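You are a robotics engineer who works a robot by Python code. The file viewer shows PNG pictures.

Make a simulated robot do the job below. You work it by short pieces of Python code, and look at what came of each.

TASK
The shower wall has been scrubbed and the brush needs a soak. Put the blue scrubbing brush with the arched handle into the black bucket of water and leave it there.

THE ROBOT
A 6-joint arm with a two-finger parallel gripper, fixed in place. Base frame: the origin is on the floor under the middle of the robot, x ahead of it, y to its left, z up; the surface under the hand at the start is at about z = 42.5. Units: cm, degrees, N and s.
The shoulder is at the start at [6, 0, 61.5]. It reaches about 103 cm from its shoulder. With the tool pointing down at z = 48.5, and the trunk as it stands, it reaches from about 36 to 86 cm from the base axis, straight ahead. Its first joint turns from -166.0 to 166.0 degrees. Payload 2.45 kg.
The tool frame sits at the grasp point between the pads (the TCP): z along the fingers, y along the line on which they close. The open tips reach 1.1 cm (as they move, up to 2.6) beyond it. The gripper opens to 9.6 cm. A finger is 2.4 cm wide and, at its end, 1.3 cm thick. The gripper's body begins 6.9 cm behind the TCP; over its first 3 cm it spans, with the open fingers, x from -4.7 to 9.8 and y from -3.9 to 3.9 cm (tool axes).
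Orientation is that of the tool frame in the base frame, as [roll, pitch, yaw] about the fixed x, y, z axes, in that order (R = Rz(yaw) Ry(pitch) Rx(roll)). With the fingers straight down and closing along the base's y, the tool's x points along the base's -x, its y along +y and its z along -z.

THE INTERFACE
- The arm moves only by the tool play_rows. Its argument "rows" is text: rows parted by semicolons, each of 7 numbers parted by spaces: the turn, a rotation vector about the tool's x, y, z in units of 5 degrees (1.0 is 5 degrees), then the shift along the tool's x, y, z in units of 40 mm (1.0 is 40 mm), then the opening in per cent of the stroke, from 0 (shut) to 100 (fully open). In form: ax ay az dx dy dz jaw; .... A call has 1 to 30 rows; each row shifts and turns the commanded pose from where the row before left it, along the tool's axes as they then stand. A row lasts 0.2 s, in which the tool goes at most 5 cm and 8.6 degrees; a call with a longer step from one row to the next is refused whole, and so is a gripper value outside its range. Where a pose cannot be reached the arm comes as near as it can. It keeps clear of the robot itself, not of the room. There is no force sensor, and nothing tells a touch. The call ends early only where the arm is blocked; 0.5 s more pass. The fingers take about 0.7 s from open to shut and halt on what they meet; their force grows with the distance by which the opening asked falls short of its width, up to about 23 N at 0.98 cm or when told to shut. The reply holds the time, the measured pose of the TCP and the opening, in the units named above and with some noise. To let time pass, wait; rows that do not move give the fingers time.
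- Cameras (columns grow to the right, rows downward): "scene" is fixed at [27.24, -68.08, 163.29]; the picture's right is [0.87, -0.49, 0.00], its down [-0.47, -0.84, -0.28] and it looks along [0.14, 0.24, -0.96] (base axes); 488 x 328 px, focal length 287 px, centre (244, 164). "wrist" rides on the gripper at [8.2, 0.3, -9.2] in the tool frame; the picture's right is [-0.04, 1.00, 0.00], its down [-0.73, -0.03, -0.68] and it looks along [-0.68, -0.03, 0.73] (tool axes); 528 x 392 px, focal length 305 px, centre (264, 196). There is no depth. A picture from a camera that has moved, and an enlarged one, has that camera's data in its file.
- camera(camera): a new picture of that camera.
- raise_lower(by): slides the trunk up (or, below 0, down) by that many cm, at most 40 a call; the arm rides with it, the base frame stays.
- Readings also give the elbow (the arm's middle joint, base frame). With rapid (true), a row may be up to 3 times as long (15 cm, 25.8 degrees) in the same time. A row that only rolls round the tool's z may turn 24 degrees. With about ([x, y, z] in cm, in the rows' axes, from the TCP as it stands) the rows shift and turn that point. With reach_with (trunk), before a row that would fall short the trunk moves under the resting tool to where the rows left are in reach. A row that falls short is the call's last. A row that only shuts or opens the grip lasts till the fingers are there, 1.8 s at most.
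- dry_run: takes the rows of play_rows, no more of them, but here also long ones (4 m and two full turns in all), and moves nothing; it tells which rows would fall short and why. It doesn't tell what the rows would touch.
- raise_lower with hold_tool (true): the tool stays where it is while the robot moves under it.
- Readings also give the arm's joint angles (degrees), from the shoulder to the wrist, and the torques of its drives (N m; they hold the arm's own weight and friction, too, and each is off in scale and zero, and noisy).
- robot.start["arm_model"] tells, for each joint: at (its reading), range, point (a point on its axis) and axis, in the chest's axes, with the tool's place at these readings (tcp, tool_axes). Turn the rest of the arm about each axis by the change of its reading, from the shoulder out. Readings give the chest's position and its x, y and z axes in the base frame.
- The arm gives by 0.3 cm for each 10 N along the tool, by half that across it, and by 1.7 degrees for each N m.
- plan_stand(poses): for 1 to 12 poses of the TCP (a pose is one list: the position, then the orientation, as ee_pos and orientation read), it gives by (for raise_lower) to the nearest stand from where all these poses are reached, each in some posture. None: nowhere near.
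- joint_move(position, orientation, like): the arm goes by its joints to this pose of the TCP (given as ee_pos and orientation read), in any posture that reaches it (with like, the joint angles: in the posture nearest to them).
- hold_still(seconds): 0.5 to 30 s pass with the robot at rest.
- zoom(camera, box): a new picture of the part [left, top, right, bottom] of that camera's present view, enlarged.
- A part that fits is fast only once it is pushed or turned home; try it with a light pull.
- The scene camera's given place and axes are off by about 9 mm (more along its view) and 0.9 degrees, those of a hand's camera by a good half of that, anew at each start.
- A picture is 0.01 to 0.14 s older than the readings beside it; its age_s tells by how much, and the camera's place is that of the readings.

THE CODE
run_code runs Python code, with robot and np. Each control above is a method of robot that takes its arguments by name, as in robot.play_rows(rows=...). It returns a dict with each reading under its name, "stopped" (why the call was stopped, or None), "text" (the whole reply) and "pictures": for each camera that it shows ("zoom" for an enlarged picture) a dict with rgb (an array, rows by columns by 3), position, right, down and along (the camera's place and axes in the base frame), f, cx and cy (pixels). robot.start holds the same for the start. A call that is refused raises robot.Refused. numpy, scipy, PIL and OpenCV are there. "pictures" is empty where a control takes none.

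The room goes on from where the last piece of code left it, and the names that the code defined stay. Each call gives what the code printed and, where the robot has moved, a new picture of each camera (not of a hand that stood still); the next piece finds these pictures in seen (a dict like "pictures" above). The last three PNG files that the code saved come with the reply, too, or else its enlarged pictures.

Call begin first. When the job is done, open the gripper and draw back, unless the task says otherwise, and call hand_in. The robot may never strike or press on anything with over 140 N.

Request:
begin()

```text
The code runs in /workdir/runs/start0.
t: 0.0
ee_pos: [33.57, -30.01, 100.06]
orientation: [-180.0, -0.1, -180.0]
gripper_width: 9.59
joint angles: [47.4, 4.8, 0.0, 60.6, 0.0, 114.6, -47.5]
joint torques: [-1.08, -17.74, -0.06, -11.51, -0.04, -0.05, -0.1]
elbow: [11.14, -5.61, 102.31]
trunk travel left (down, up): [-15.0, 0.0]
chest position: [-0.07, -0.04, 61.5]
chest axes: [[1.0, 0.0002, 0.0], [-0.0002, 1.0, 0.0], [0.0, 0.0, 1.0]]
at 0 s; pictures: scene, wrist
```

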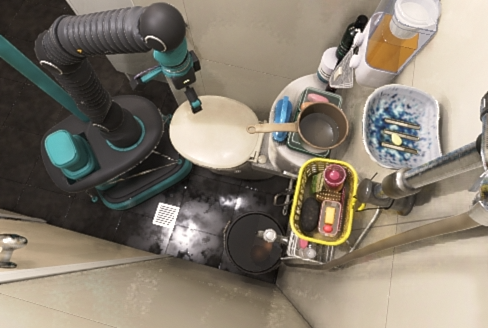

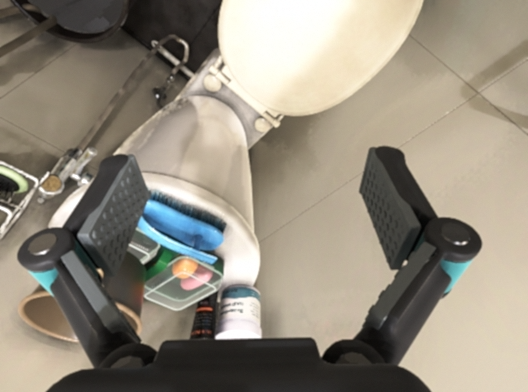

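```python
from PIL import Image
print(robot.start.keys())
print(robot.start['text'])
print(robot.start['arm_model'])
for k,p in robot.start['pictures'].items():
    print(k,{a:b for a,b in p.items() if a!='rgb'})
z1=robot.zoom(camera='scene',box=[250,70,370,190])
z2=robot.zoom(camera='scene',box=[205,185,325,305])
z3=robot.zoom(camera='wrist',box=[110,160,290,340])
for i,z in enumerate([z1,z2,z3]):
    p=z['pictures']['zoom']; print({a:b for a,b in p.items() if a!='rgb'},p['rgb'].shape)
```

```text
dict_keys(['stopped', 'text', 't', 'ee_pos', 'orientation', 'gripper_width', 'joint angles', 'joint torques', 'elbow', 'trunk travel left (down, up)', 'chest position', 'chest axes', 'pictures', 'arm_model'])
t: 0.0
ee_pos: [33.57, -30.01, 100.06]
orientation: [-180.0, -0.1, -180.0]
gripper_width: 9.59
joint angles: [47.4, 4.8, 0.0, 60.6, 0.0, 114.6, -47.5]
joint torques: [-1.08, -17.74, -0.06, -11.51, -0.04, -0.05, -0.1]
elbow: [11.14, -5.61, 102.31]
trunk travel left (down, up): [-15.0, 0.0]
chest position: [-0.07, -0.04, 61.5]
chest axes: [[1.0, 0.0002, 0.0], [-0.0002, 1.0, 0.0], [0.0, 0.0, 1.0]]
{'at': [47.44, 4.79, 0.0, 60.6, -0.01, 114.6, -47.46], 'range': [[-164.0, 164.0], [-84.0, 118.0], [0.0, 0.0], [2.0, 147.0], [-164.0, 164.0], [-115.0, 115.0], [-172.0, 172.0]], 'point': [[6.0, 0.0, -17.49], [6.0, 0.0, 0.01], [6.7, -0.76, 12.44], [11.05, -5.5, 41.13], [17.48, -12.5, 49.89], [33.53, -29.98, 60.76], [33.53, -29.98, 53.76]], 'axis': [[0.0, 0.0, -1.0], [0.7366, 0.6763, 0.0], [0.0, 0.0, 0.0], [0.7366, 0.6763, 0.0], [0.6149, -0.6697, 0.4164], [0.7366, 0.6763, -0.0001], [0.0, -0.0001, -1.0]], 'slides': [False, False, False, False, False, False, False], 'tcp': [33.53, -29.99, 38.6], 'tool_axes': [[-1.0, -0.0002, 0.0], [-0.0002, 1.0, -0.0001], [0.0, -0.0001, -1.0]]}
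scene {'position': array([ 27.24, -68.08, 163.29]), 'right': array([ 0.8699, -0.4933,  0.    ]), 'down': array([-0.4737, -0.8353, -0.2791]), 'along': array([ 0.1377,  0.2428, -0.9603]), 'f': 287.2, 'cx': 244.0, 'cy': 164.0, 'age_s': 0.096}
wrist {'position': array([ 25.55, -29.75, 109.4 ]), 'right': array([0.0398, 0.9992, 0.    ]), 'down': array([ 0.733 , -0.0293,  0.6796]), 'along': array([ 0.6791, -0.0269, -0.7336]), 'f': 305.0, 'cx': 264.0, 'cy': 196.0, 'age_s': 0.039}
{'position': array([ 27.24, -68.08, 163.29]), 'right': array([ 0.8699, -0.4933,  0.    ]), 'down': array([-0.4737, -0.8353, -0.2791]), 'along': array([ 0.1377,  0.2428, -0.9603]), 'f': 785.0, 'cx': 63.6, 'cy': 256.9, 'age_s': 0.096} (328, 488, 3)
{'position': array([ 27.24, -68.08, 163.29]), 'right': array([ 0.8699, -0.4933,  0.    ]), 'down': array([-0.4737, -0.8353, -0.2791]), 'along': array([ 0.1377,  0.2428, -0.9603]), 'f': 785.0, 'cx': 186.6, 'cy': -57.4, 'age_s': 0.096} (328, 488, 3)
{'position': array([ 25.55, -29.75, 109.4 ]), 'right': array([0.0398, 0.9992, 0.    ]), 'down': array([ 0.733 , -0.0293,  0.6796]), 'along': array([ 0.6791, -0.0269, -0.7336]), 'f': 664.3, 'cx': 403.4, 'cy': 78.4, 'age_s': 0.039} (392, 528, 3)
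at 0 s; pictures: 002_zoom.png, 003_zoom.png, 004_zoom.png
```

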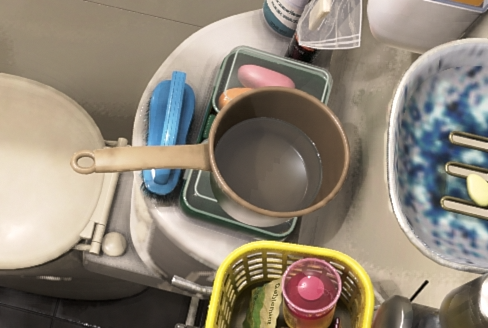

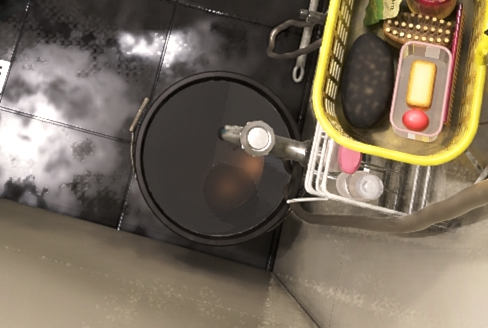

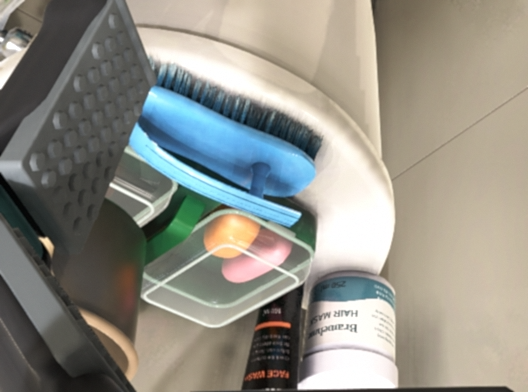

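```python
import cv2
from scipy.spatial.transform import Rotation as Rot
def ray(p,u,v):
    d=p['along']+p['right']*(u-p['cx'])/p['f']+p['down']*(v-p['cy'])/p['f']
    return np.array(p['position'],float),d/np.linalg.norm(d)
def atz(p,u,v,z):
    o,d=ray(p,u,v); return o+d*(z-o[2])/d[2]
def tri(*obs):
    A=np.zeros((3,3));b=np.zeros(3);rs=[]
    for p,u,v in obs:
        o,d=ray(p,u,v);M=np.eye(3)-np.outer(d,d);A+=M;b+=M@o;rs.append((o,M))
    x=np.linalg.solve(A,b)
    return x.round(2),[round(float(np.linalg.norm(M@(x-o))),2) for o,M in rs]
def proj(p,X):
    d=np.array(X,float)-p['position'];z=d@p['along']
    return np.array([p['cx']+p['f']*(d@p['right'])/z,p['cy']+p['f']*(d@p['down'])/z])
def save(p,name,s=2):
    im=Image.fromarray(p['rgb']);im=im.resize((im.width*s,im.height*s),Image.LANCZOS);im.save(name)
S0=robot.start['pictures']['scene'];W0=robot.start['pictures']['wrist']
Z1,Z2,Z3=[z['pictures']['zoom'] for z in (z1,z2,z3)]
print('handle tip',tri((Z1,179,73),(Z3,298,217)))
save(S0,'s0.png',3);save(W0,'w0.png',2)
Z4=robot.zoom(camera='scene',box=[245,85,335,155])['pictures']['zoom'];save(Z4,'z4.png',2)
```

```text
handle tip (array([ 59.33, -37.02,  85.8 ]), [0.7, 0.7])
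at 0 s; pictures: s0.png, w0.png, z4.png
```

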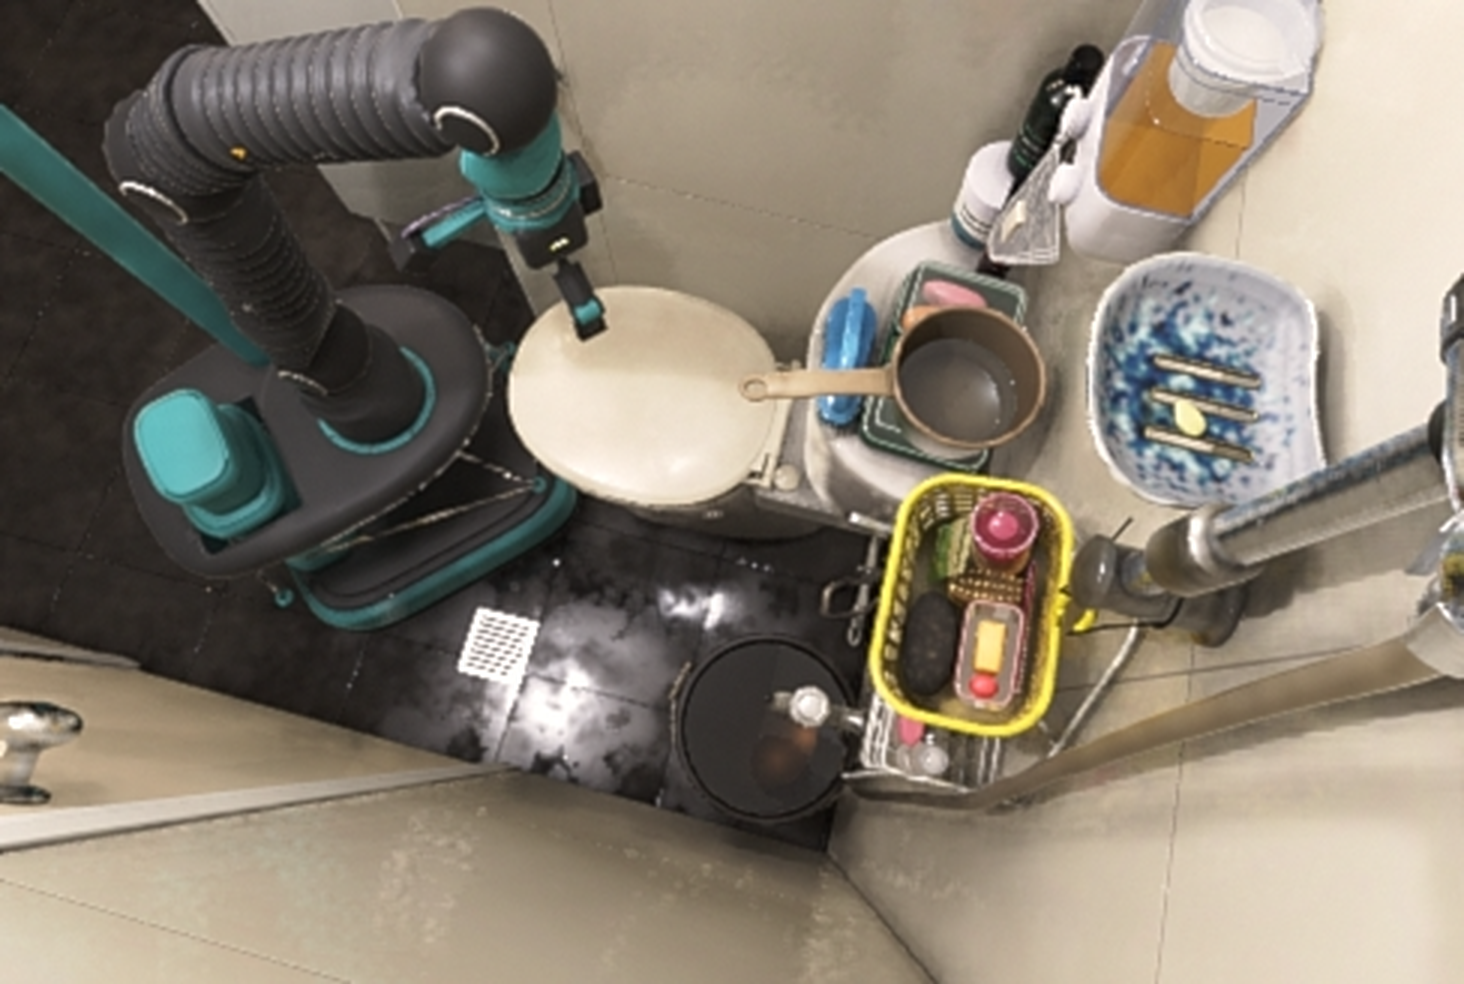

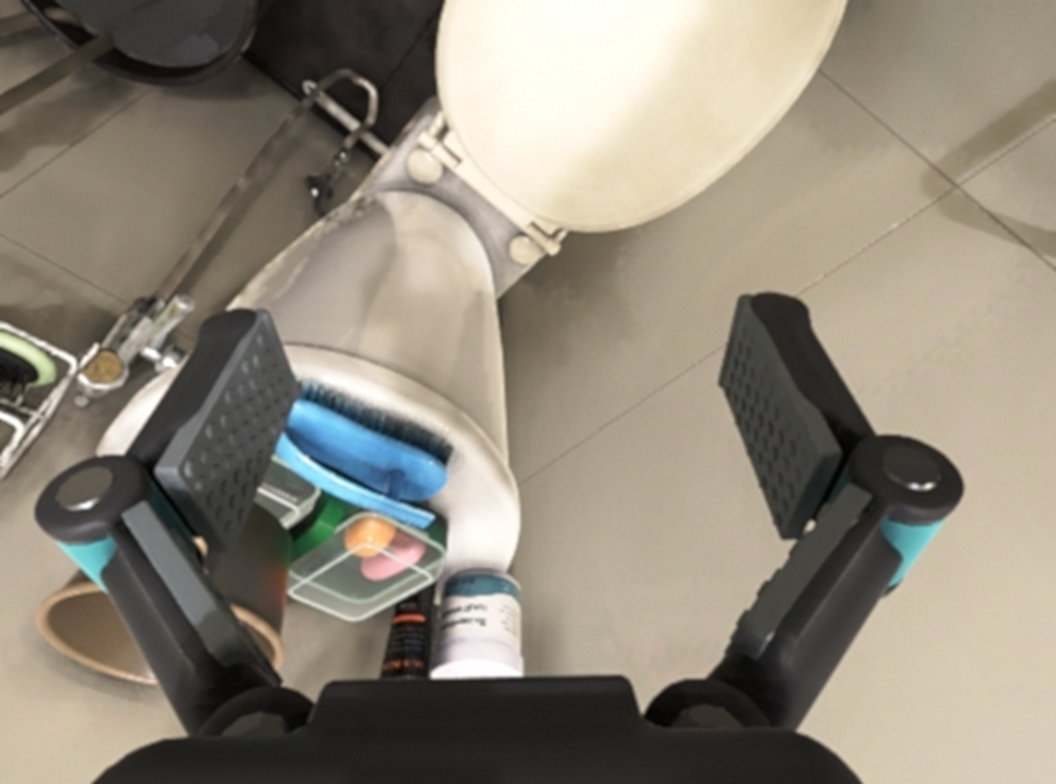

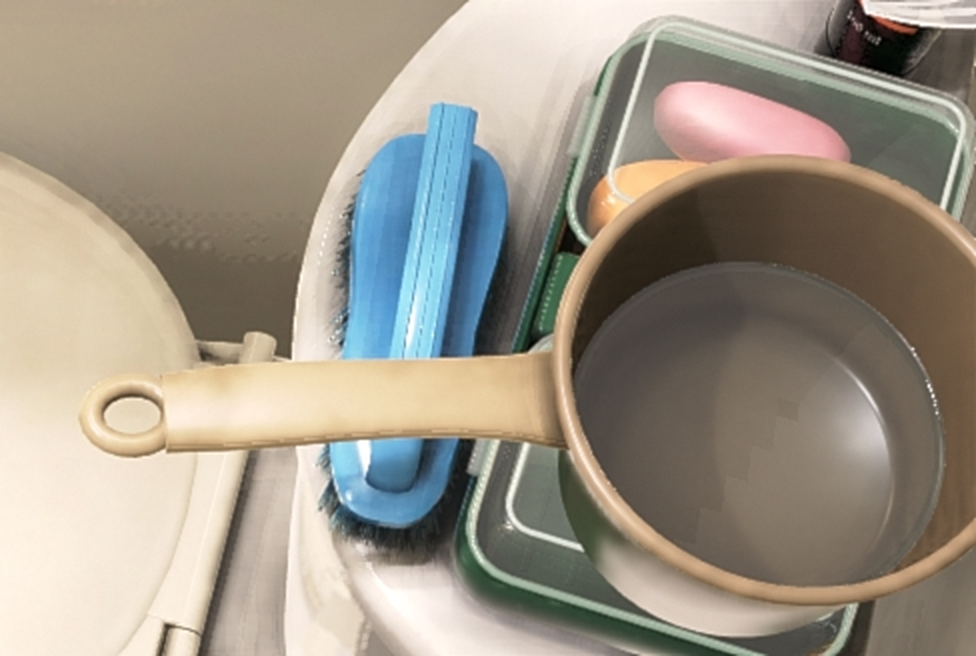

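```python
for n,(u,v) in dict(corner=(830,850),wallA=(520,770),wallB=(140,668),back=(868,570),leftwall=(530,310),lw2=(490,225),drain=(498,645)).items():
    print(n,atz(S0,u/3,v/3,0).round(1))
for z in (20,25,30,35):
    print('bucket',z,[atz(Z2,u,v,z).round(1) for u,v in [(132,158),(305,158),(218,71),(218,246)]])
print('hinge cap',tri((S0,787/3,477/3),(W0,425/2,165/2)))
print('pink soap',tri((Z1,266,76),(Z3,255,258)))
for z in (85,86): print(z,[atz(Z4,u/2,v/2,z).round(1) for u,v in [(452,105),(440,200),(425,300),(415,350),(395,460)]])
for z in (92,95,98,101): print('dipper h',z,[atz(Z4,u/2,v/2,z).round(1) for u,v in [(82,415),(165,375),(165,450),(420,358),(420,437),(552,352),(560,445)]])
```

```text
corner [ 33.3 -92.4   0. ]
wallA [ -8.4 -53.4   0. ]
wallB [-62.1  -2.1  -0. ]
back [ 65.7 -53.3   0. ]
leftwall [33.4 28.8  0. ]
lw2 [34.7 51.6  0. ]
drain [ -2.3 -31.1   0. ]
bucket 20 [array([ 19.9, -61.5,  20. ]), array([ 46.4, -76.5,  20. ]), array([ 40.8, -55.8,  20. ]), array([ 25.8, -81.5,  20. ])]
bucket 25 [array([ 20.2, -61.7,  25. ]), array([ 45.8, -76.2,  25. ]), array([ 40.3, -56.2,  25. ]), array([ 25.9, -81. ,  25. ])]
bucket 30 [array([ 20.5, -61.9,  30. ]), array([ 45.1, -75.9,  30. ]), array([ 39.8, -56.6,  30. ]), array([ 25.9, -80.5,  30. ])]
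bucket 35 [array([ 20.7, -62.2,  35. ]), array([ 44.4, -75.6,  35. ]), array([ 39.4, -57.1,  35. ]), array([ 26. , -80.1,  35. ])]
hinge cap (array([ 51.04, -41.07,  47.88]), [0.58, 0.58])
pink soap (array([ 68.43, -41.53,  83.22]), [1.15, 1.15])
85 [array([ 60.3, -35.9,  85. ]), array([ 58.1, -38.6,  85. ]), array([ 55.8, -41.4,  85. ]), array([ 54.7, -42.7,  85. ]), array([ 52.2, -45.6,  85. ])]
86 [array([ 59.8, -36.3,  86. ]), array([ 57.7, -39. ,  86. ]), array([ 55.5, -41.7,  86. ]), array([ 54.3, -43. ,  86. ]), array([ 51.8, -45.8,  86. ])]
dipper h 92 [array([ 42.9, -42. ,  92. ]), array([ 45.6, -42.1,  92. ]), array([ 44.4, -44.1,  92. ]), array([ 52.2, -45.2,  92. ]), array([ 50.9, -47.3,  92. ]), array([ 55.6, -47. ,  92. ]), array([ 54.3, -49.5,  92. ])]
dipper h 95 [array([ 42.2, -43.1,  95. ]), array([ 44.8, -43.2,  95. ]), array([ 43.7, -45.1,  95. ]), array([ 51.1, -46.2,  95. ]), array([ 49.9, -48.2,  95. ]), array([ 54.4, -47.8,  95. ]), array([ 53.1, -50.3,  95. ])]
dipper h 98 [array([ 41.5, -44.2,  98. ]), array([ 44. , -44.3,  98. ]), array([ 42.9, -46.1,  98. ]), array([ 50.1, -47.2,  98. ]), array([ 48.9, -49.1,  98. ]), array([ 53.2, -48.7,  98. ]), array([ 52. , -51.1,  98. ])]
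dipper h 101 [array([ 40.9, -45.3, 101. ]), array([ 43.2, -45.4, 101. ]), array([ 42.2, -47.1, 101. ]), array([ 49. , -48.1, 101. ]), array([ 47.9, -49.9, 101. ]), array([ 52. , -49.6, 101. ]), array([ 50.8, -51.8, 101. ])]
at 0 s; pictures: none, as the robot has not moved
```

```python
state={'r':robot.start}
def pose(r=None):
    r=r or state['r']
    return np.array(r['ee_pos'],float),Rot.from_euler('xyz',r['orientation'],degrees=True).as_matrix()
def eul(R): return Rot.from_matrix(R).as_euler('xyz',degrees=True).round(2).tolist()
def mkrows(p0,R0,p1,R1,jaw,step=2.0,astep=5.0):
    p1=np.array(p1,float)
    rv=Rot.from_matrix(R0.T@R1).as_rotvec()
    n=int(max(1,np.ceil(np.linalg.norm(p1-p0)/step),np.ceil(np.degrees(np.linalg.norm(rv))/astep)))
    rows=[];R=R0.copy();dR=Rot.from_rotvec(rv/n).as_matrix()
    for i in range(n):
        d=R.T@((p1-p0)/n)
        rows.append(list(np.degrees(rv/n)/5)+list(d/4)+[jaw]);R=R@dR
    return rows
def txt(rows): return '; '.join(' '.join('%.4f'%x for x in r) for r in rows)
def show(r):
    print('t',r['t'],'pos',r['ee_pos'],'ori',r['orientation'],'w',r['gripper_width'],'stopped',r['stopped']);print('   q',r['joint angles'],'tau',r['joint torques'],'elbow',r['elbow'])
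def go(p1,R1=None,jaw=None,step=2.0,astep=5.0,dry=False):
    p0,R0=pose()
    if R1 is None:R1=R0
    if jaw is None: jaw=state['jaw']
    rows=mkrows(p0,R0,p1,R1,jaw,step,astep)
    if dry:
        print(robot.dry_run(rows=txt(rows[:30]))['text']);return
    state['jaw']=jaw
    for i in range(0,len(rows),30):
        r=robot.play_rows(rows=txt(rows[i:i+30]));state['r']=r
        if r['stopped']: print(r['text']);break
    show(r);return r
state['jaw']=100
ang=np.radians(-43)
U=np.array([np.cos(ang),np.sin(ang),0]);V=np.array([-np.sin(ang),np.cos(ang),0]);Zb=np.array([0,0,1.])
def uv(X): X=np.array(X);return np.array([X@U,X@V,X[2]]).round(2)
def xyz(u,v,z): return u*U+v*V+z*Zb
def Rdown(xdir):
    x=np.array(xdir,float);x/=np.linalg.norm(x);z=-Zb;return np.column_stack([x,np.cross(z,x),z])
def cam(c='wrist'): return robot.camera(camera=c)['pictures'][c]
print(uv(pose()[0]))
go(xyz(45,5,102),Rdown(-U),dry=True)
go(xyz(45,5,102),Rdown(-U))
W1=cam();save(W1,'w1.png')
```

```text
[ 45.02   0.95 100.06]
would fall short: row 5, 8 (row 5: joint 5 at its end (1 is at the shoulder); short by 0.7 cm and 5.0 degrees; no clear posture reaches the last pose from here; it does with the tool turned by [1.0, -15.0, 0.0] degrees about the base axes; with reach_with the robot looks for a place from which the rows are in reach)
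t 1.2 pos [34.74, -28.58, 100.67] ori [-179.7, 0.2, 160.9] w 9.59 stopped None
   q [44.7, 4.9, 0.0, 59.4, -0.2, 115.4, -25.6] tau [-1.12, -17.79, -0.21, -11.74, -0.06, 0.13, -0.05] elbow [11.36, -5.24, 102.63]
at 1 s; pictures: scene, wrist, w1.png
```

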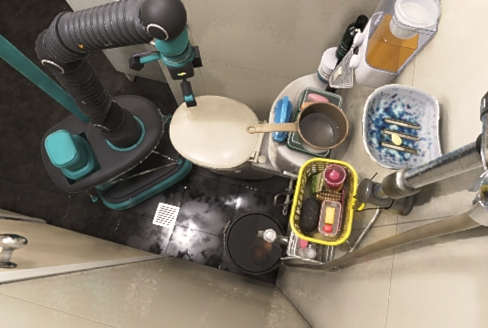

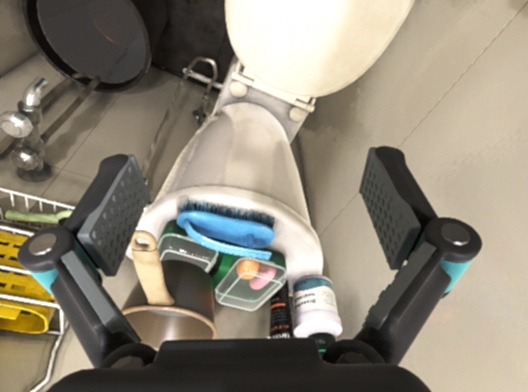

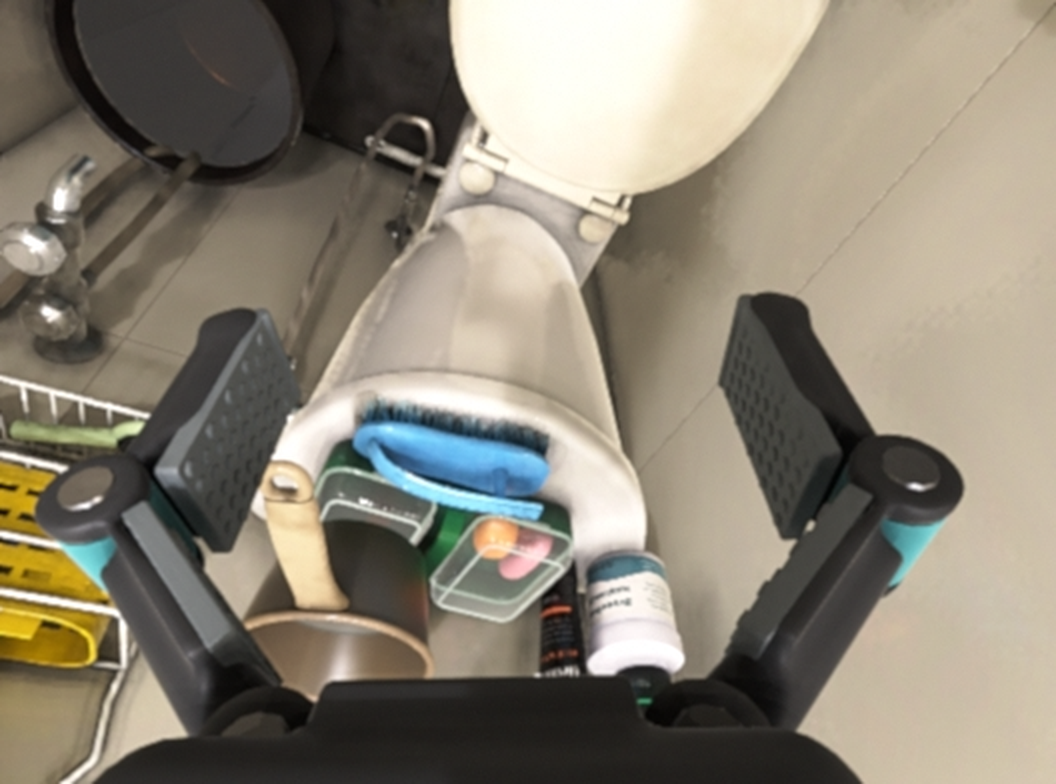

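```python
def zm(c,box,name=None,s=2):
    p=robot.zoom(camera=c,box=box)['pictures']['zoom']
    if name: save(p,name,s)
    return p
A1=zm('wrist',[110,180,310,340],'a1.png')
A2=zm('wrist',[0,0,240,190],'a2.png')
A3=zm('scene',[215,200,305,280],'a3.png')
```

```text
at 1 s; pictures: a1.png, a2.png, a3.png
```

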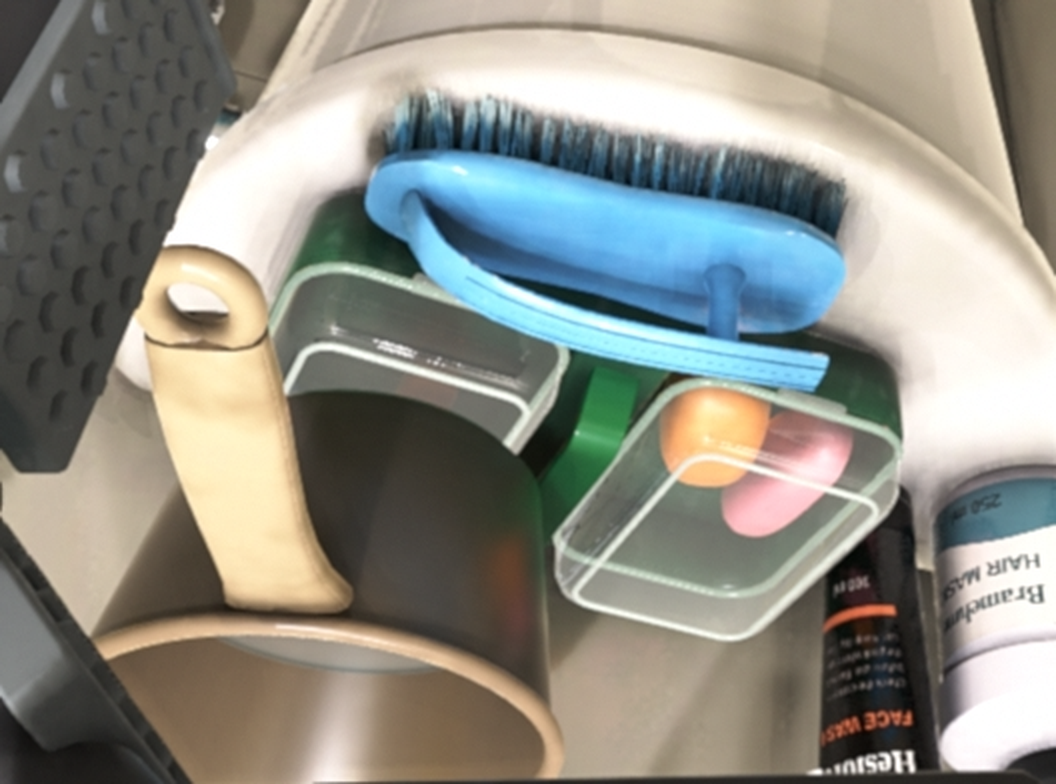

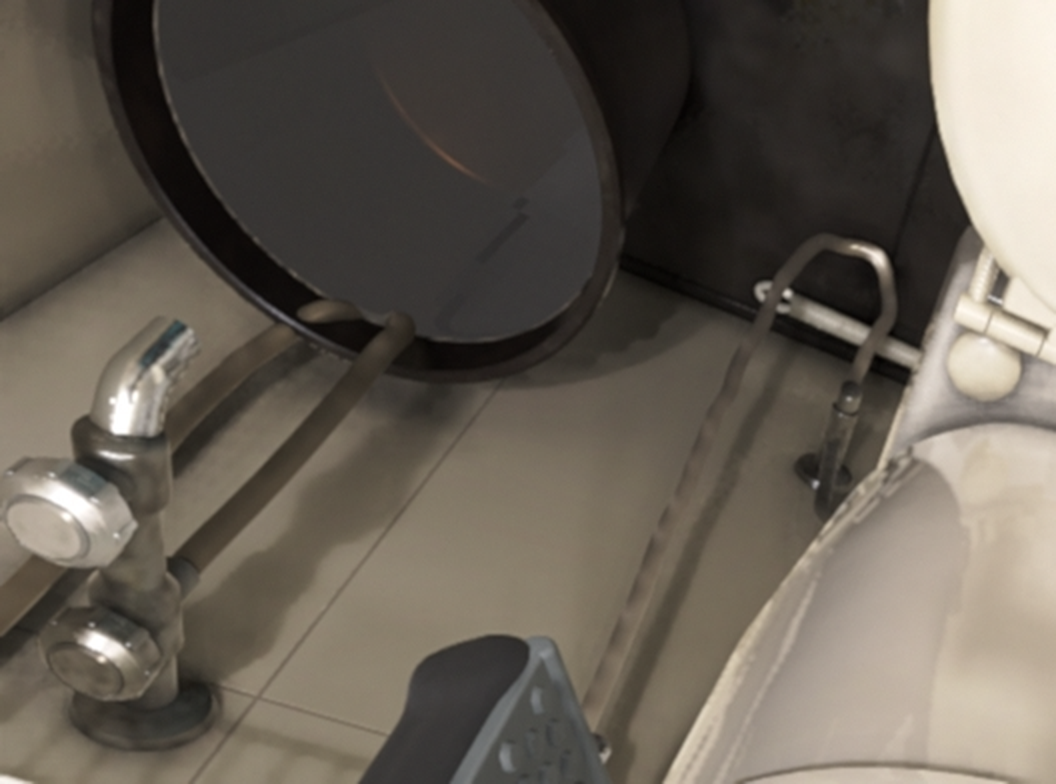

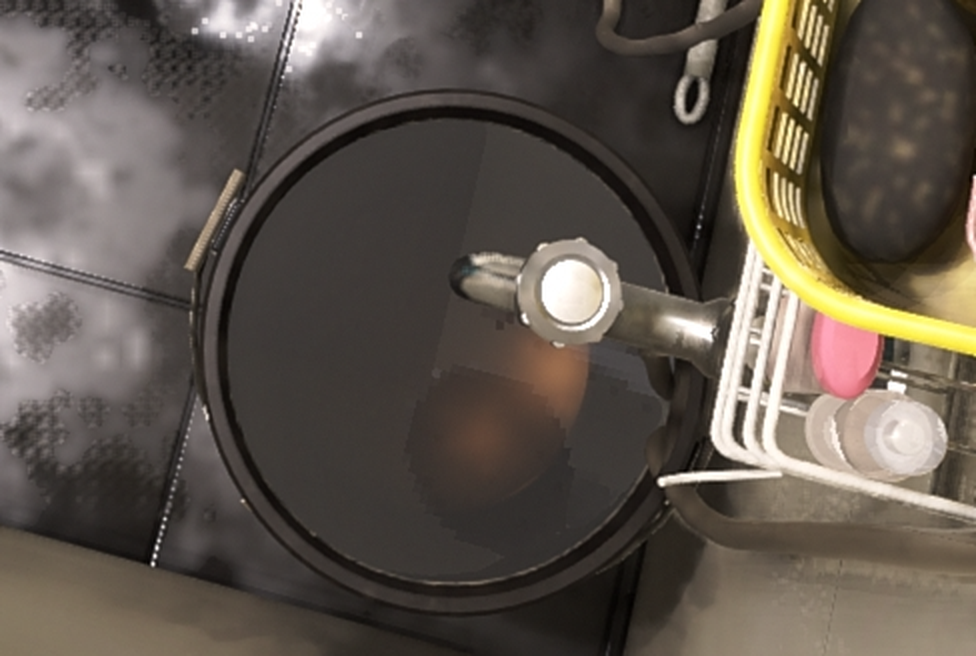

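```python
def T2(name,*obs):
    x,e=tri(*[(p,u/2,v/2) for p,u,v in obs]);print(name,x,'UV',uv(x),e);return x
T2('brush tip front corner',(Z4,430,104),(A1,828,360))
T2('brush tip back corner',(Z4,476,109),(A1,820,391))
T2('brush handle root',(Z4,390,487),(A1,410,200))
T2('dipper ring',(Z4,132,413),(A1,198,296))
T2('dipper handle corner L',(Z4,163,375),(A1,268,340))
T2('dipper handle corner R',(Z4,166,450),(A1,147,340))
T2('dipper root L',(Z4,552,352),(A1,350,600))
T2('dipper root R',(Z4,562,445),(A1,228,603))
T2('tap knob',(A3,572,292),(A2,45,530))
T2('spout',(A3,460,275),(A2,178,335))
T2('brush tip wrist-only',(Z3,2*301,2*213),(A1,828,360))
# bucket rim fit
from scipy.optimize import least_squares
rimS=[(200,340),(450,90),(700,290),(460,612),(270,175),(620,160),(270,535),(620,555)]
rimW=[(94,20),(130,150),(200,260),(300,335),(450,380),(560,350),(622,240),(610,120),(550,10)]
def res(q):
    o=[]
    for p,pts in((A3,rimS),(A2,rimW)):
        for u,v in pts:
            X=atz(p,u/2,v/2,q[2]);o.append(np.hypot(X[0]-q[0],X[1]-q[1])-q[3])
    return o
s=least_squares(res,[33,-69,28,14]);print('rim',s.x,uv(s.x[:3]),np.round(s.fun,1))
watS=[(228,340),(450,118),(668,290),(460,582),(290,190),(600,180),(290,515),(600,535)]
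watW=[(156,20),(180,130),(240,230),(320,295),(470,342),(560,310),(603,220)]
rimS_,rimW_=rimS,rimW;rimS,rimW=watS,watW
s=least_squares(res,[33,-69,28,14]);print('water',s.x,uv(s.x[:3]),np.round(s.fun,1))
AM=robot.start['arm_model']
def fk(q,chest=None):
    chest=np.array(state['r']['chest position'] if chest is None else chest)
    R=np.eye(3);t=np.zeros(3);pts=[]
    for i in range(7):
        a=np.array(AM['axis'][i]);p=np.array(AM['point'][i]);pts.append(R@p+t+chest)
        if np.linalg.norm(a)<.1: continue
        Ri=Rot.from_rotvec(a/np.linalg.norm(a)*np.radians(q[i]-AM['at'][i])).as_matrix()
        t=t+R@(p-Ri@p);R=R@Ri
    return R@np.array(AM['tcp'])+t+chest,R@np.array(AM['tool_axes']).T,pts
print(fk(state['r']['joint angles']))
```

```text
brush tip front corner [ 58.63 -36.54  86.11] UV [67.8  13.26 86.11] [0.68, 0.68]
brush tip back corner [ 59.92 -37.31  86.  ] UV [69.27 13.58 86.  ] [0.61, 0.61]
brush handle root [ 51.64 -46.02  83.08] UV [69.15  1.56 83.08] [0.54, 0.54]
dipper ring [ 43.46 -43.28  93.17] UV [61.3  -2.01 93.17] [0.43, 0.43]
dipper handle corner L [ 44.82 -42.75  93.29] UV [61.93 -0.7  93.29] [0.38, 0.38]
dipper handle corner R [ 43.81 -44.72  93.39] UV [62.54 -2.83 93.39] [0.29, 0.29]
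dipper root L [ 54.87 -47.5   92.66] UV [72.52  2.68 92.66] [0.53, 0.53]
dipper root R [ 53.56 -50.03  92.85] UV [ 7.329e+01 -6.000e-02  9.285e+01] [0.46, 0.46]
tap knob [ 35.76 -69.07  70.53] UV [ 73.26 -26.13  70.53] [0.4, 0.4]
spout [ 33.04 -66.22  61.71] UV [ 69.33 -25.9   61.71] [0.24, 0.24]
brush tip wrist-only [ 59.82 -37.54  84.52] UV [69.35 13.34 84.52] [0.02, 0.02]
rim [ 32.23175144 -68.68322277  37.57813595  12.91935058] [ 70.41 -28.25  37.58] [-0.2  0.4  0.6 -0.3 -0.1  0.4 -0.2  0.2  0.4  0.1  0.2 -0.3 -0.6 -0.5
 -0.3  0.1  0.1]
water [ 32.24121008 -68.69838536  34.98791722  11.59832542] [ 70.43 -28.25  34.99] [-0.2  0.5  0.6 -0.2  0.1  0.6 -0.1  0.4  0.2  0.   0.  -0.4 -0.6 -0.5
 -0.6]
(array([ 34.68837661, -28.5938678 , 100.71471267]), array([[-0.94442798,  0.32871509,  0.00149351],
       [ 0.32870179,  0.94441606, -0.00578781],
       [-0.00331305, -0.00497525, -0.99998214]]), [array([ 5.940e+00, -4.000e-02,  4.401e+01]), array([ 5.940e+00, -4.000e-02,  6.151e+01]), array([ 6.69249057, -0.78245397, 73.9379934 ]), array([ 11.30324782,  -5.34782624, 102.61558908]), array([ 17.94086026, -11.91401294, 111.55481686]), array([ 34.65810335, -28.45829738, 122.87427957]), array([ 34.66852545, -28.49811278, 115.87440056])])
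at 1 s; pictures: none, as the robot has not moved
```

```python
x,e=tri((S0,590/3,172/3),(W0,479,93.5));print('wall cross',x,uv(x),e)
x,e=tri((S0,985/3,185/3),(W1,635/2,665/2));print('jar top',x,uv(x),e)
def Rg(a,b,yaw=0):
    # fingers down, tool x along +V ; a: fingers point toward +U by a ; b: body leans toward +V by b
    R=Rdown(V)
    R=Rot.from_rotvec(-U*np.radians(b)).as_matrix()@R
    R=Rot.from_rotvec(-V*np.radians(a)).as_matrix()@R
    return Rot.from_rotvec(Zb*np.radians(yaw)).as_matrix()@R
print(uv(Rg(15,20)[:,2]),uv(Rg(15,20)[:,0]))
lo=np.array([r[0] for r in AM['range']]);hi=np.array([r[1] for r in AM['range']])
def ik(p,R,q0=None,chest=None):
    q0=np.array(state['r']['joint angles'] if q0 is None else q0,float);idx=[0,1,3,4,5,6]
    def f(x):
        q=np.zeros(7);q[idx]=x;P,RR,_=fk(q,chest)
        return np.r_[P-p,20*Rot.from_matrix(RR@R.T).as_rotvec()]
    s=least_squares(f,np.clip(q0[idx],lo[idx]+.1,hi[idx]-.1),bounds=(lo[idx],hi[idx]))
    q=np.zeros(7);q[idx]=s.x;return q.round(1),round(float(np.linalg.norm(s.fun)),2)
for a in (0,5,10,15,20):
    for b in (0,15,25):
        print(a,b,[ik(xyz(69,8.5,z),Rg(a,b),[40,30,0,40,0,100,88]) for z in (85,92)])
B1=zm('scene',[140,0,380,160],'b1.png')
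```

```text
wall cross [46.11  1.65 67.3 ] [32.6  32.65 67.3 ] [1.08, 1.08]
jar top [ 74.5  -35.05  90.24] [78.39 25.17 90.24] [0.55, 0.55]
[ 0.24 -0.34 -0.91] [ 0.09  0.94 -0.33]
0 0 [(array([ 39. ,  40.1,   0. ,  30.7,  -0. , 109.2,  94. ]), 0.0), (array([ 39. ,  41.2,   0. ,  18.6,  -0. , 115. ,  94. ]), 2.45)]
0 15 [(array([ 34. ,  41.2,   0. ,  29.9, -15.9, 110.6,  93.6]), 0.0), (array([ 33.7,  41.5,   0. ,  19.4, -17.5, 115. ,  90.5]), 2.51)]
0 25 [(array([ 30.9,  41.5,   0. ,  31.5, -26.2, 110.5,  93.5]), 0.0), (array([ 30.5,  42.3,   0. ,  20.1, -28.9, 115. ,  88.4]), 2.32)]
5 0 [(array([38.9, 34.1,  0. , 41.5, -0.4, 99.3, 94. ]), 0.0), (array([ 38.9,  42.5,   0. ,  15.1,  -0.4, 115. ,  93.9]), 1.18)]
5 15 [(array([ 33.8,  35.3,   0. ,  40.7, -15.9, 101.1,  96.4]), 0.0), (array([ 33.6,  42.8,   0. ,  16. , -17.8, 115. ,  91.2]), 1.26)]
5 25 [(array([ 30.6,  36.2,   0. ,  41.2, -26.1, 102.2,  97.8]), 0.0), (array([ 30.4,  43.5,   0. ,  16.8, -29.1, 115. ,  89.6]), 1.13)]
10 0 [(array([38.8, 29.5,  0. , 49.8, -0.7, 90.8, 94.1]), 0.0), (array([ 38.8,  41.6,   0. ,  16.1,  -0.8, 112.3,  93.8]), 0.0)]
10 15 [(array([ 33.5,  30.8,   0. ,  48.8, -16.5,  92.9,  98.9]), 0.0), (array([ 33.5,  44.3,   0. ,  12. , -18.2, 115. ,  91.8]), 0.06)]
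10 25 [(array([ 30.2,  32. ,   0. ,  48.8, -26.7,  94.8, 101.7]), 0.0), (array([ 30.2,  44.3,   0. ,  14.6, -29.3, 114.2,  91.1]), 0.0)]
15 0 [(array([38.7, 25.6,  0. , 56.8, -1.1, 82.7, 94.3]), 0.0), (array([38.7, 31.7,  0. , 35.5, -1.1, 97.9, 94. ]), 0.0)]
15 15 [(array([ 33.2,  26.9,   0. ,  55.7, -17.4,  85.3, 101.4]), 0.0), (array([ 33.2,  33.2,   0. ,  34.1, -17.6, 100. ,  96.8]), 0.0)]
15 25 [(array([ 29.9,  28.4,   0. ,  55.3, -27.7,  88. , 105.4]), 0.0), (array([ 29.9,  34.4,   0. ,  34.1, -28.3, 101.4,  98.2]), 0.0)]
20 0 [(array([38.5, 22. ,  0. , 63.1, -1.6, 74.9, 94.6]), 0.0), (array([38.5, 26.3,  0. , 45.5, -1.5, 88.2, 94.3]), 0.0)]
20 15 [(array([ 32.9,  23.5,   0. ,  61.9, -18.6,  78.1, 104. ]), 0.0), (array([ 32.9,  27.8,   0. ,  44.2, -18.2,  90.8,  99.7]), 0.0)]
20 25 [(array([ 29.5,  25.2,   0. ,  61.2, -29.3,  81.5, 109.2]), 0.0), (array([ 29.5,  29.3,   0. ,  43.7, -28.9,  93.1, 102.7]), 0.0)]
at 1 s; pictures: b1.png
```

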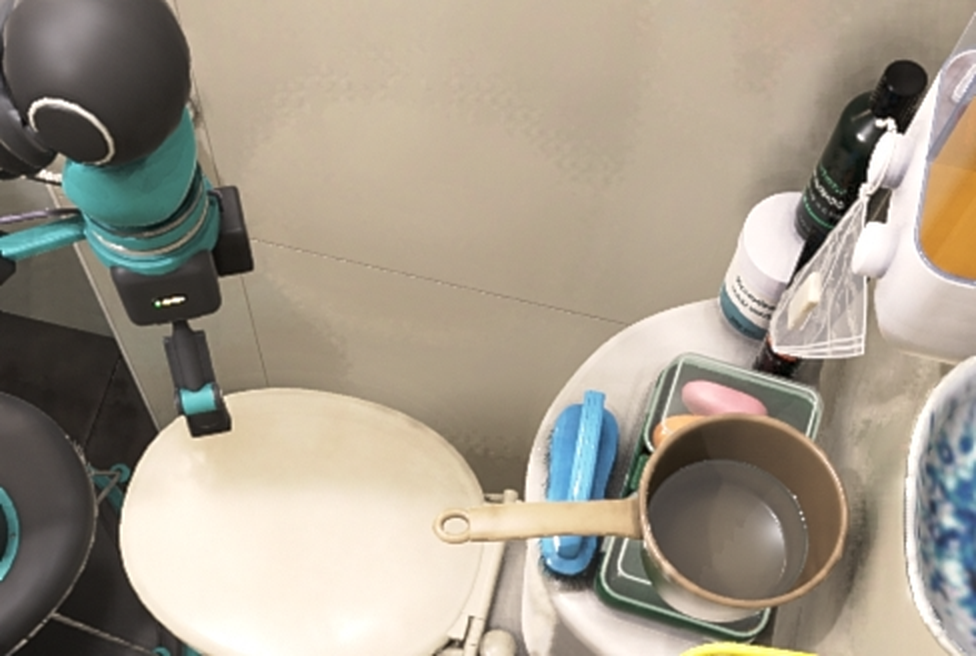

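```python
go(xyz(47,5,97),Rot.from_rotvec(-V*np.radians(10)).as_matrix()@Rdown(-U),dry=True)
go(xyz(47,5,97),Rot.from_rotvec(-V*np.radians(10)).as_matrix()@Rdown(-U))
W2=cam();A4=zm('wrist',[170,150,370,310],'a4.png')
print(uv(pose()[0]))
```

```text
every row is in reach
t 2.8 pos [37.71, -28.49, 97.05] ori [179.6, 10.0, 136.9] w 9.59 stopped None
   q [41.9, -0.8, 0.0, 72.6, 0.1, 98.0, 1.2] tau [0.25, -15.29, 0.04, -12.5, 0.08, -0.47, -0.05] elbow [8.56, -2.2, 103.27]
[47.01  4.88 97.05]
at 3 s; pictures: scene, wrist, a4.png
```

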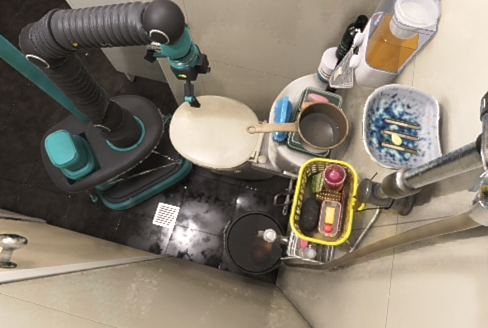

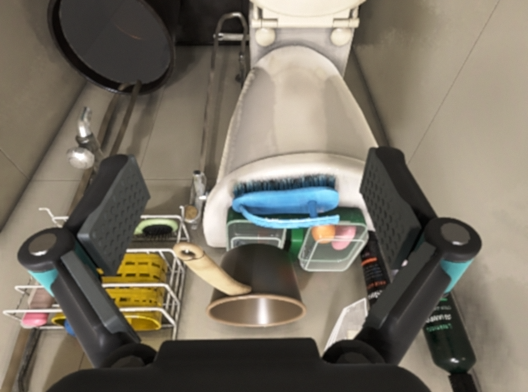

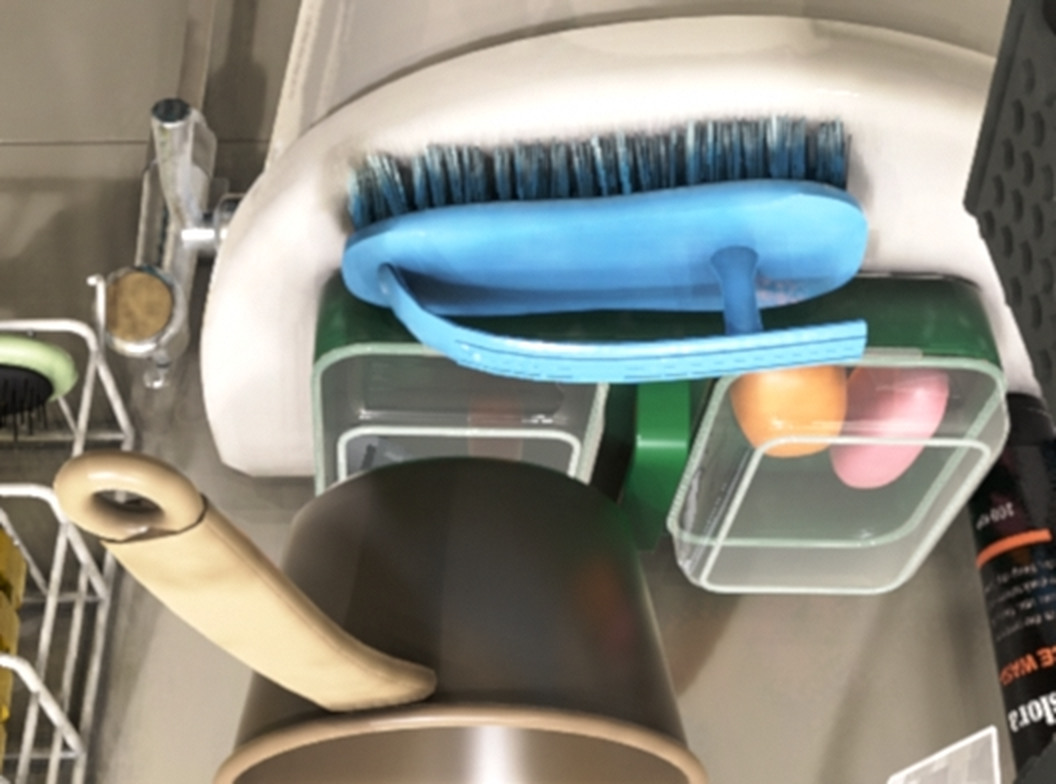

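```python
RG=Rg(12,15)
go(xyz(50,10,96),RG,dry=True)
go(xyz(50,10,96),RG,jaw=55)
W3=cam();save(W3,'w3.png')
print(uv(pose()[0]))
```

```text
every row is in reach
t 7.0 pos [43.39, -26.75, 96.05] ori [166.9, 15.1, 43.6] w 5.28 stopped None
   q [26.8, 3.8, 0.0, 70.7, -18.4, 97.4, 104.2] tau [-1.78, -17.66, -0.28, -12.85, -0.61, -0.18, -0.03] elbow [12.03, -3.17, 102.74]
[49.98 10.03 96.05]
at 7 s; pictures: scene, wrist, w3.png
```

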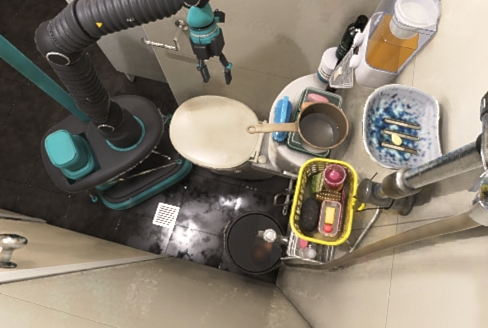

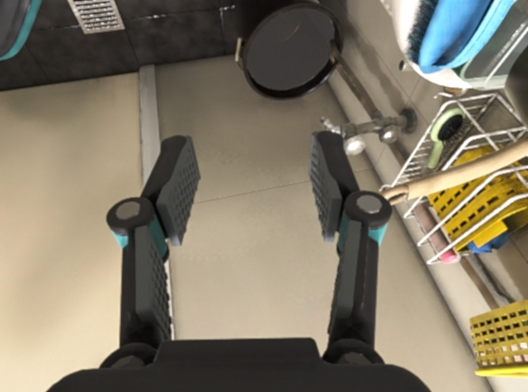

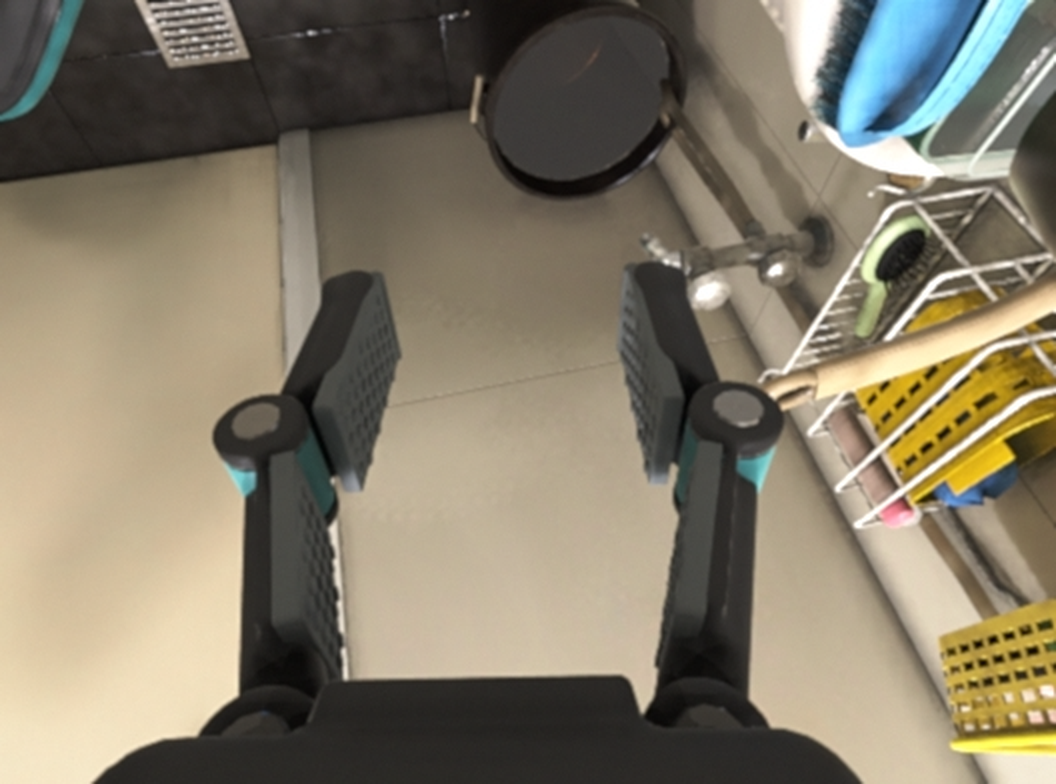

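```python
go(xyz(62,12,94),RG,jaw=42,step=1.5)
W4=cam();A5=zm('wrist',[230,0,528,220],'a5.png')
C5=zm('scene',[225,55,345,155],'c5.png')
print(uv(pose()[0]))
```

```text
t 9.3 pos [53.57, -33.39, 93.87] ori [167.9, 14.7, 43.7] w 3.99 stopped None
   q [28.6, 23.5, 0.0, 46.6, -17.8, 101.7, 101.3] tau [-1.35, -29.39, 0.03, -11.92, -0.67, -0.42, -0.02] elbow [23.83, -9.7, 97.88]
[61.95 12.11 93.87]
at 9 s; pictures: scene, wrist, a5.png, c5.png
```

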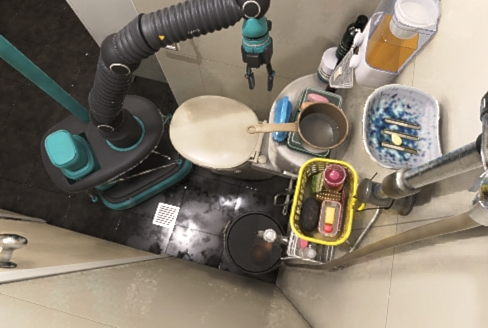

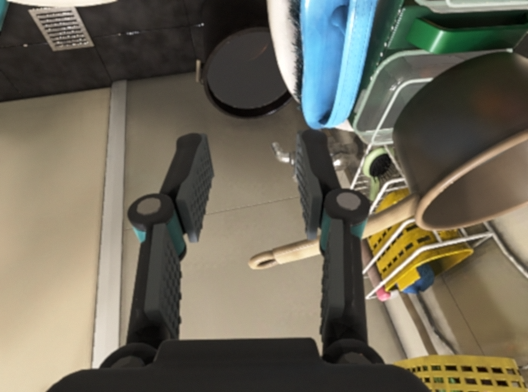

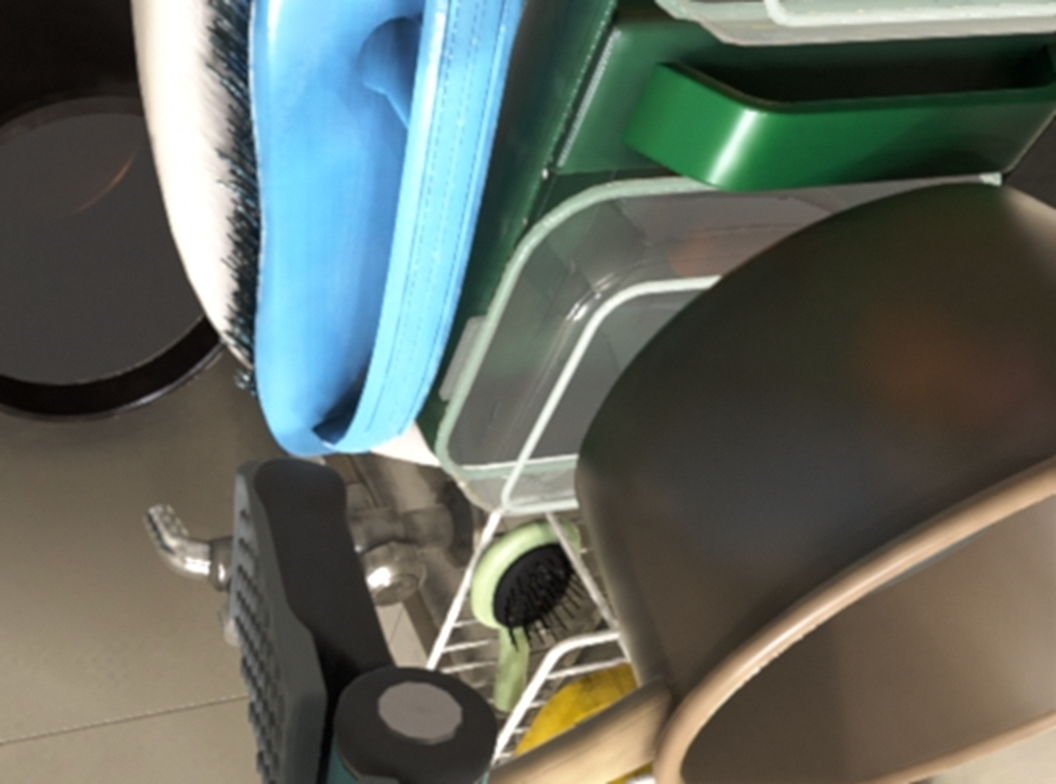

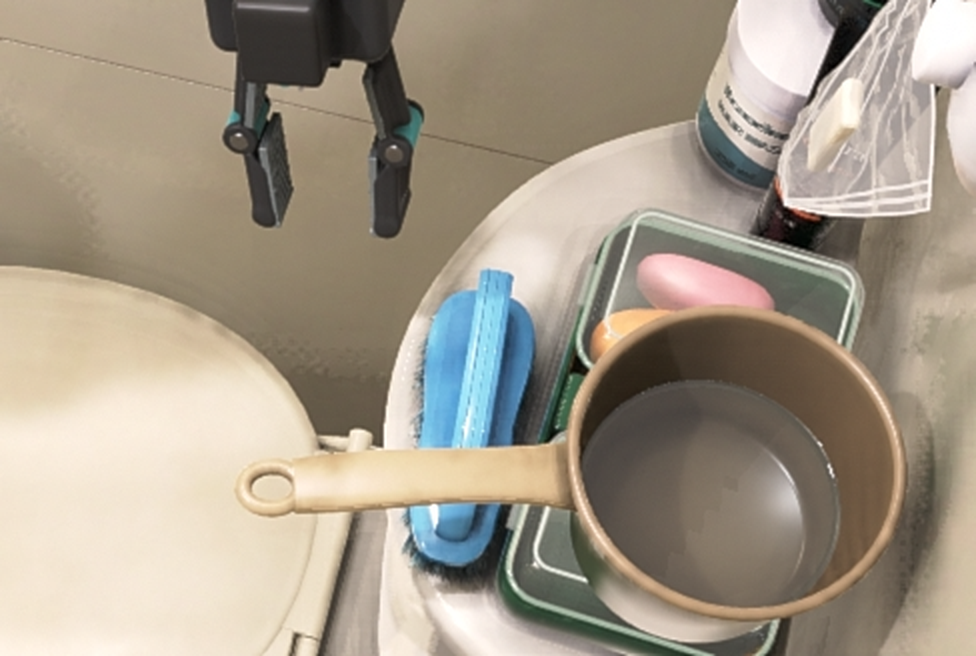

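```python
T2('tip front',(A1,828,360),(A4,865,325),(Z3,2*301,2*213))
T2('tip front+scene',(A1,828,360),(A4,865,325),(Z4,430,104))
T2('tip back',(A1,820,391),(A4,862,358),(Z3,2*296,2*225))
T2('post base',(A1,724,275),(A4,735,258),(A5,392,58))
T2('ring',(A1,198,296),(A4,130,497),(W4,2*263,2*263),(W3,792,393))
T2('dipper root L',(A1,350,600),(A4,436,688),(A5,668,700))
T2('root front',(A1,402,203),(A4,380,275),(A5,312,432))
T2('green handle top front',(A4,662,440),(A5,750,140))
# scene camera check with the fingertips
p,R=pose()
for s in (-1,1):
    tip=p+R@np.array([0,s*(2.0+.6),2.2]);print('tip',uv(tip),2*proj(C5,tip),2*proj(W4,tip))
# handle edges on planes
for z in (84,84.5,85,85.5):
    print(z,'A5 front',[uv(atz(A5,u/2,v/2,z))[:2].tolist() for u,v in [(440,10),(418,150),(395,290),(375,400)]],'back',[uv(atz(A5,u/2,v/2,z))[:2].tolist() for u,v in [(518,10),(485,150),(458,290),(425,400)]])
    print('   A4 front',[uv(atz(A4,u/2,v/2,z))[:2].tolist() for u,v in [(865,325),(750,338),(600,347),(500,341)]],'back',[uv(atz(A4,u/2,v/2,z))[:2].tolist() for u,v in [(862,358),(750,372),(600,383),(500,377)]])
```

```text
tip front [ 60.7 -37.8  83.8] UV [70.17 13.75 83.8 ] [0.06, 0.09, 0.09]
tip front+scene [ 58.67 -36.52  85.68] UV [67.82 13.3  85.68] [0.57, 0.45, 0.87]
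tip back [ 60.67 -38.03  84.75] UV [70.31 13.56 84.75] [0.11, 0.14, 0.09]
post base [ 59.21 -40.37  80.77] UV [70.84 10.86 80.77] [0.32, 0.17, 0.49]
ring [ 43.93 -44.21  91.86] UV [62.28 -2.37 91.86] [0.32, 0.14, 0.33, 0.16]
dipper root L [ 56.16 -49.09  91.21] UV [74.55  2.4  91.21] [0.14, 0.1, 0.24]
root front [ 52.3  -47.15  81.17] UV [70.41  1.19 81.17] [0.56, 0.23, 0.79]
green handle top front [ 63.31 -46.62  82.31] UV [78.1   9.08 82.31] [0.2, 0.2]
tip [59.83 11.55 91.26] [302.56917497 220.97610749] [401.90351902 324.14208205]
tip [64.93 11.53 92.32] [420.73613417 232.88035674] [628.26829146 316.88147391]
84 A5 front [[69.58, 13.73], [69.68, 11.44], [69.79, 8.55], [69.85, 5.7]] back [[70.92, 13.54], [70.96, 11.22], [71.15, 8.27], [71.05, 5.42]]
   A4 front [[69.7, 13.63], [70.13, 10.75], [70.32, 6.89], [69.87, 4.32]] back [[71.29, 13.79], [71.81, 10.9], [72.12, 6.92], [71.64, 4.25]]
84.5 A5 front [[69.33, 13.99], [69.43, 11.77], [69.53, 8.97], [69.59, 6.21]] back [[70.62, 13.81], [70.67, 11.56], [70.85, 8.7], [70.76, 5.93]]
   A4 front [[68.92, 13.43], [69.34, 10.62], [69.53, 6.85], [69.09, 4.34]] back [[70.47, 13.59], [70.98, 10.77], [71.29, 6.88], [70.82, 4.27]]
85 A5 front [[69.08, 14.25], [69.17, 12.1], [69.27, 9.39], [69.33, 6.71]] back [[70.33, 14.08], [70.38, 11.9], [70.55, 9.13], [70.46, 6.45]]
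   A4 front [[68.15, 13.22], [68.56, 10.48], [68.74, 6.81], [68.31, 4.36]] back [[69.66, 13.38], [70.16, 10.63], [70.45, 6.84], [70.0, 4.3]]
85.5 A5 front [[68.83, 14.52], [68.92, 12.43], [69.01, 9.81], [69.07, 7.22]] back [[70.04, 14.35], [70.08, 12.24], [70.26, 9.56], [70.16, 6.96]]
   A4 front [[67.37, 13.02], [67.77, 10.35], [67.95, 6.78], [67.53, 4.39]] back [[68.85, 13.18], [69.33, 10.5], [69.62, 6.8], [69.18, 4.32]]
at 9 s; pictures: none, as the robot has not moved
```

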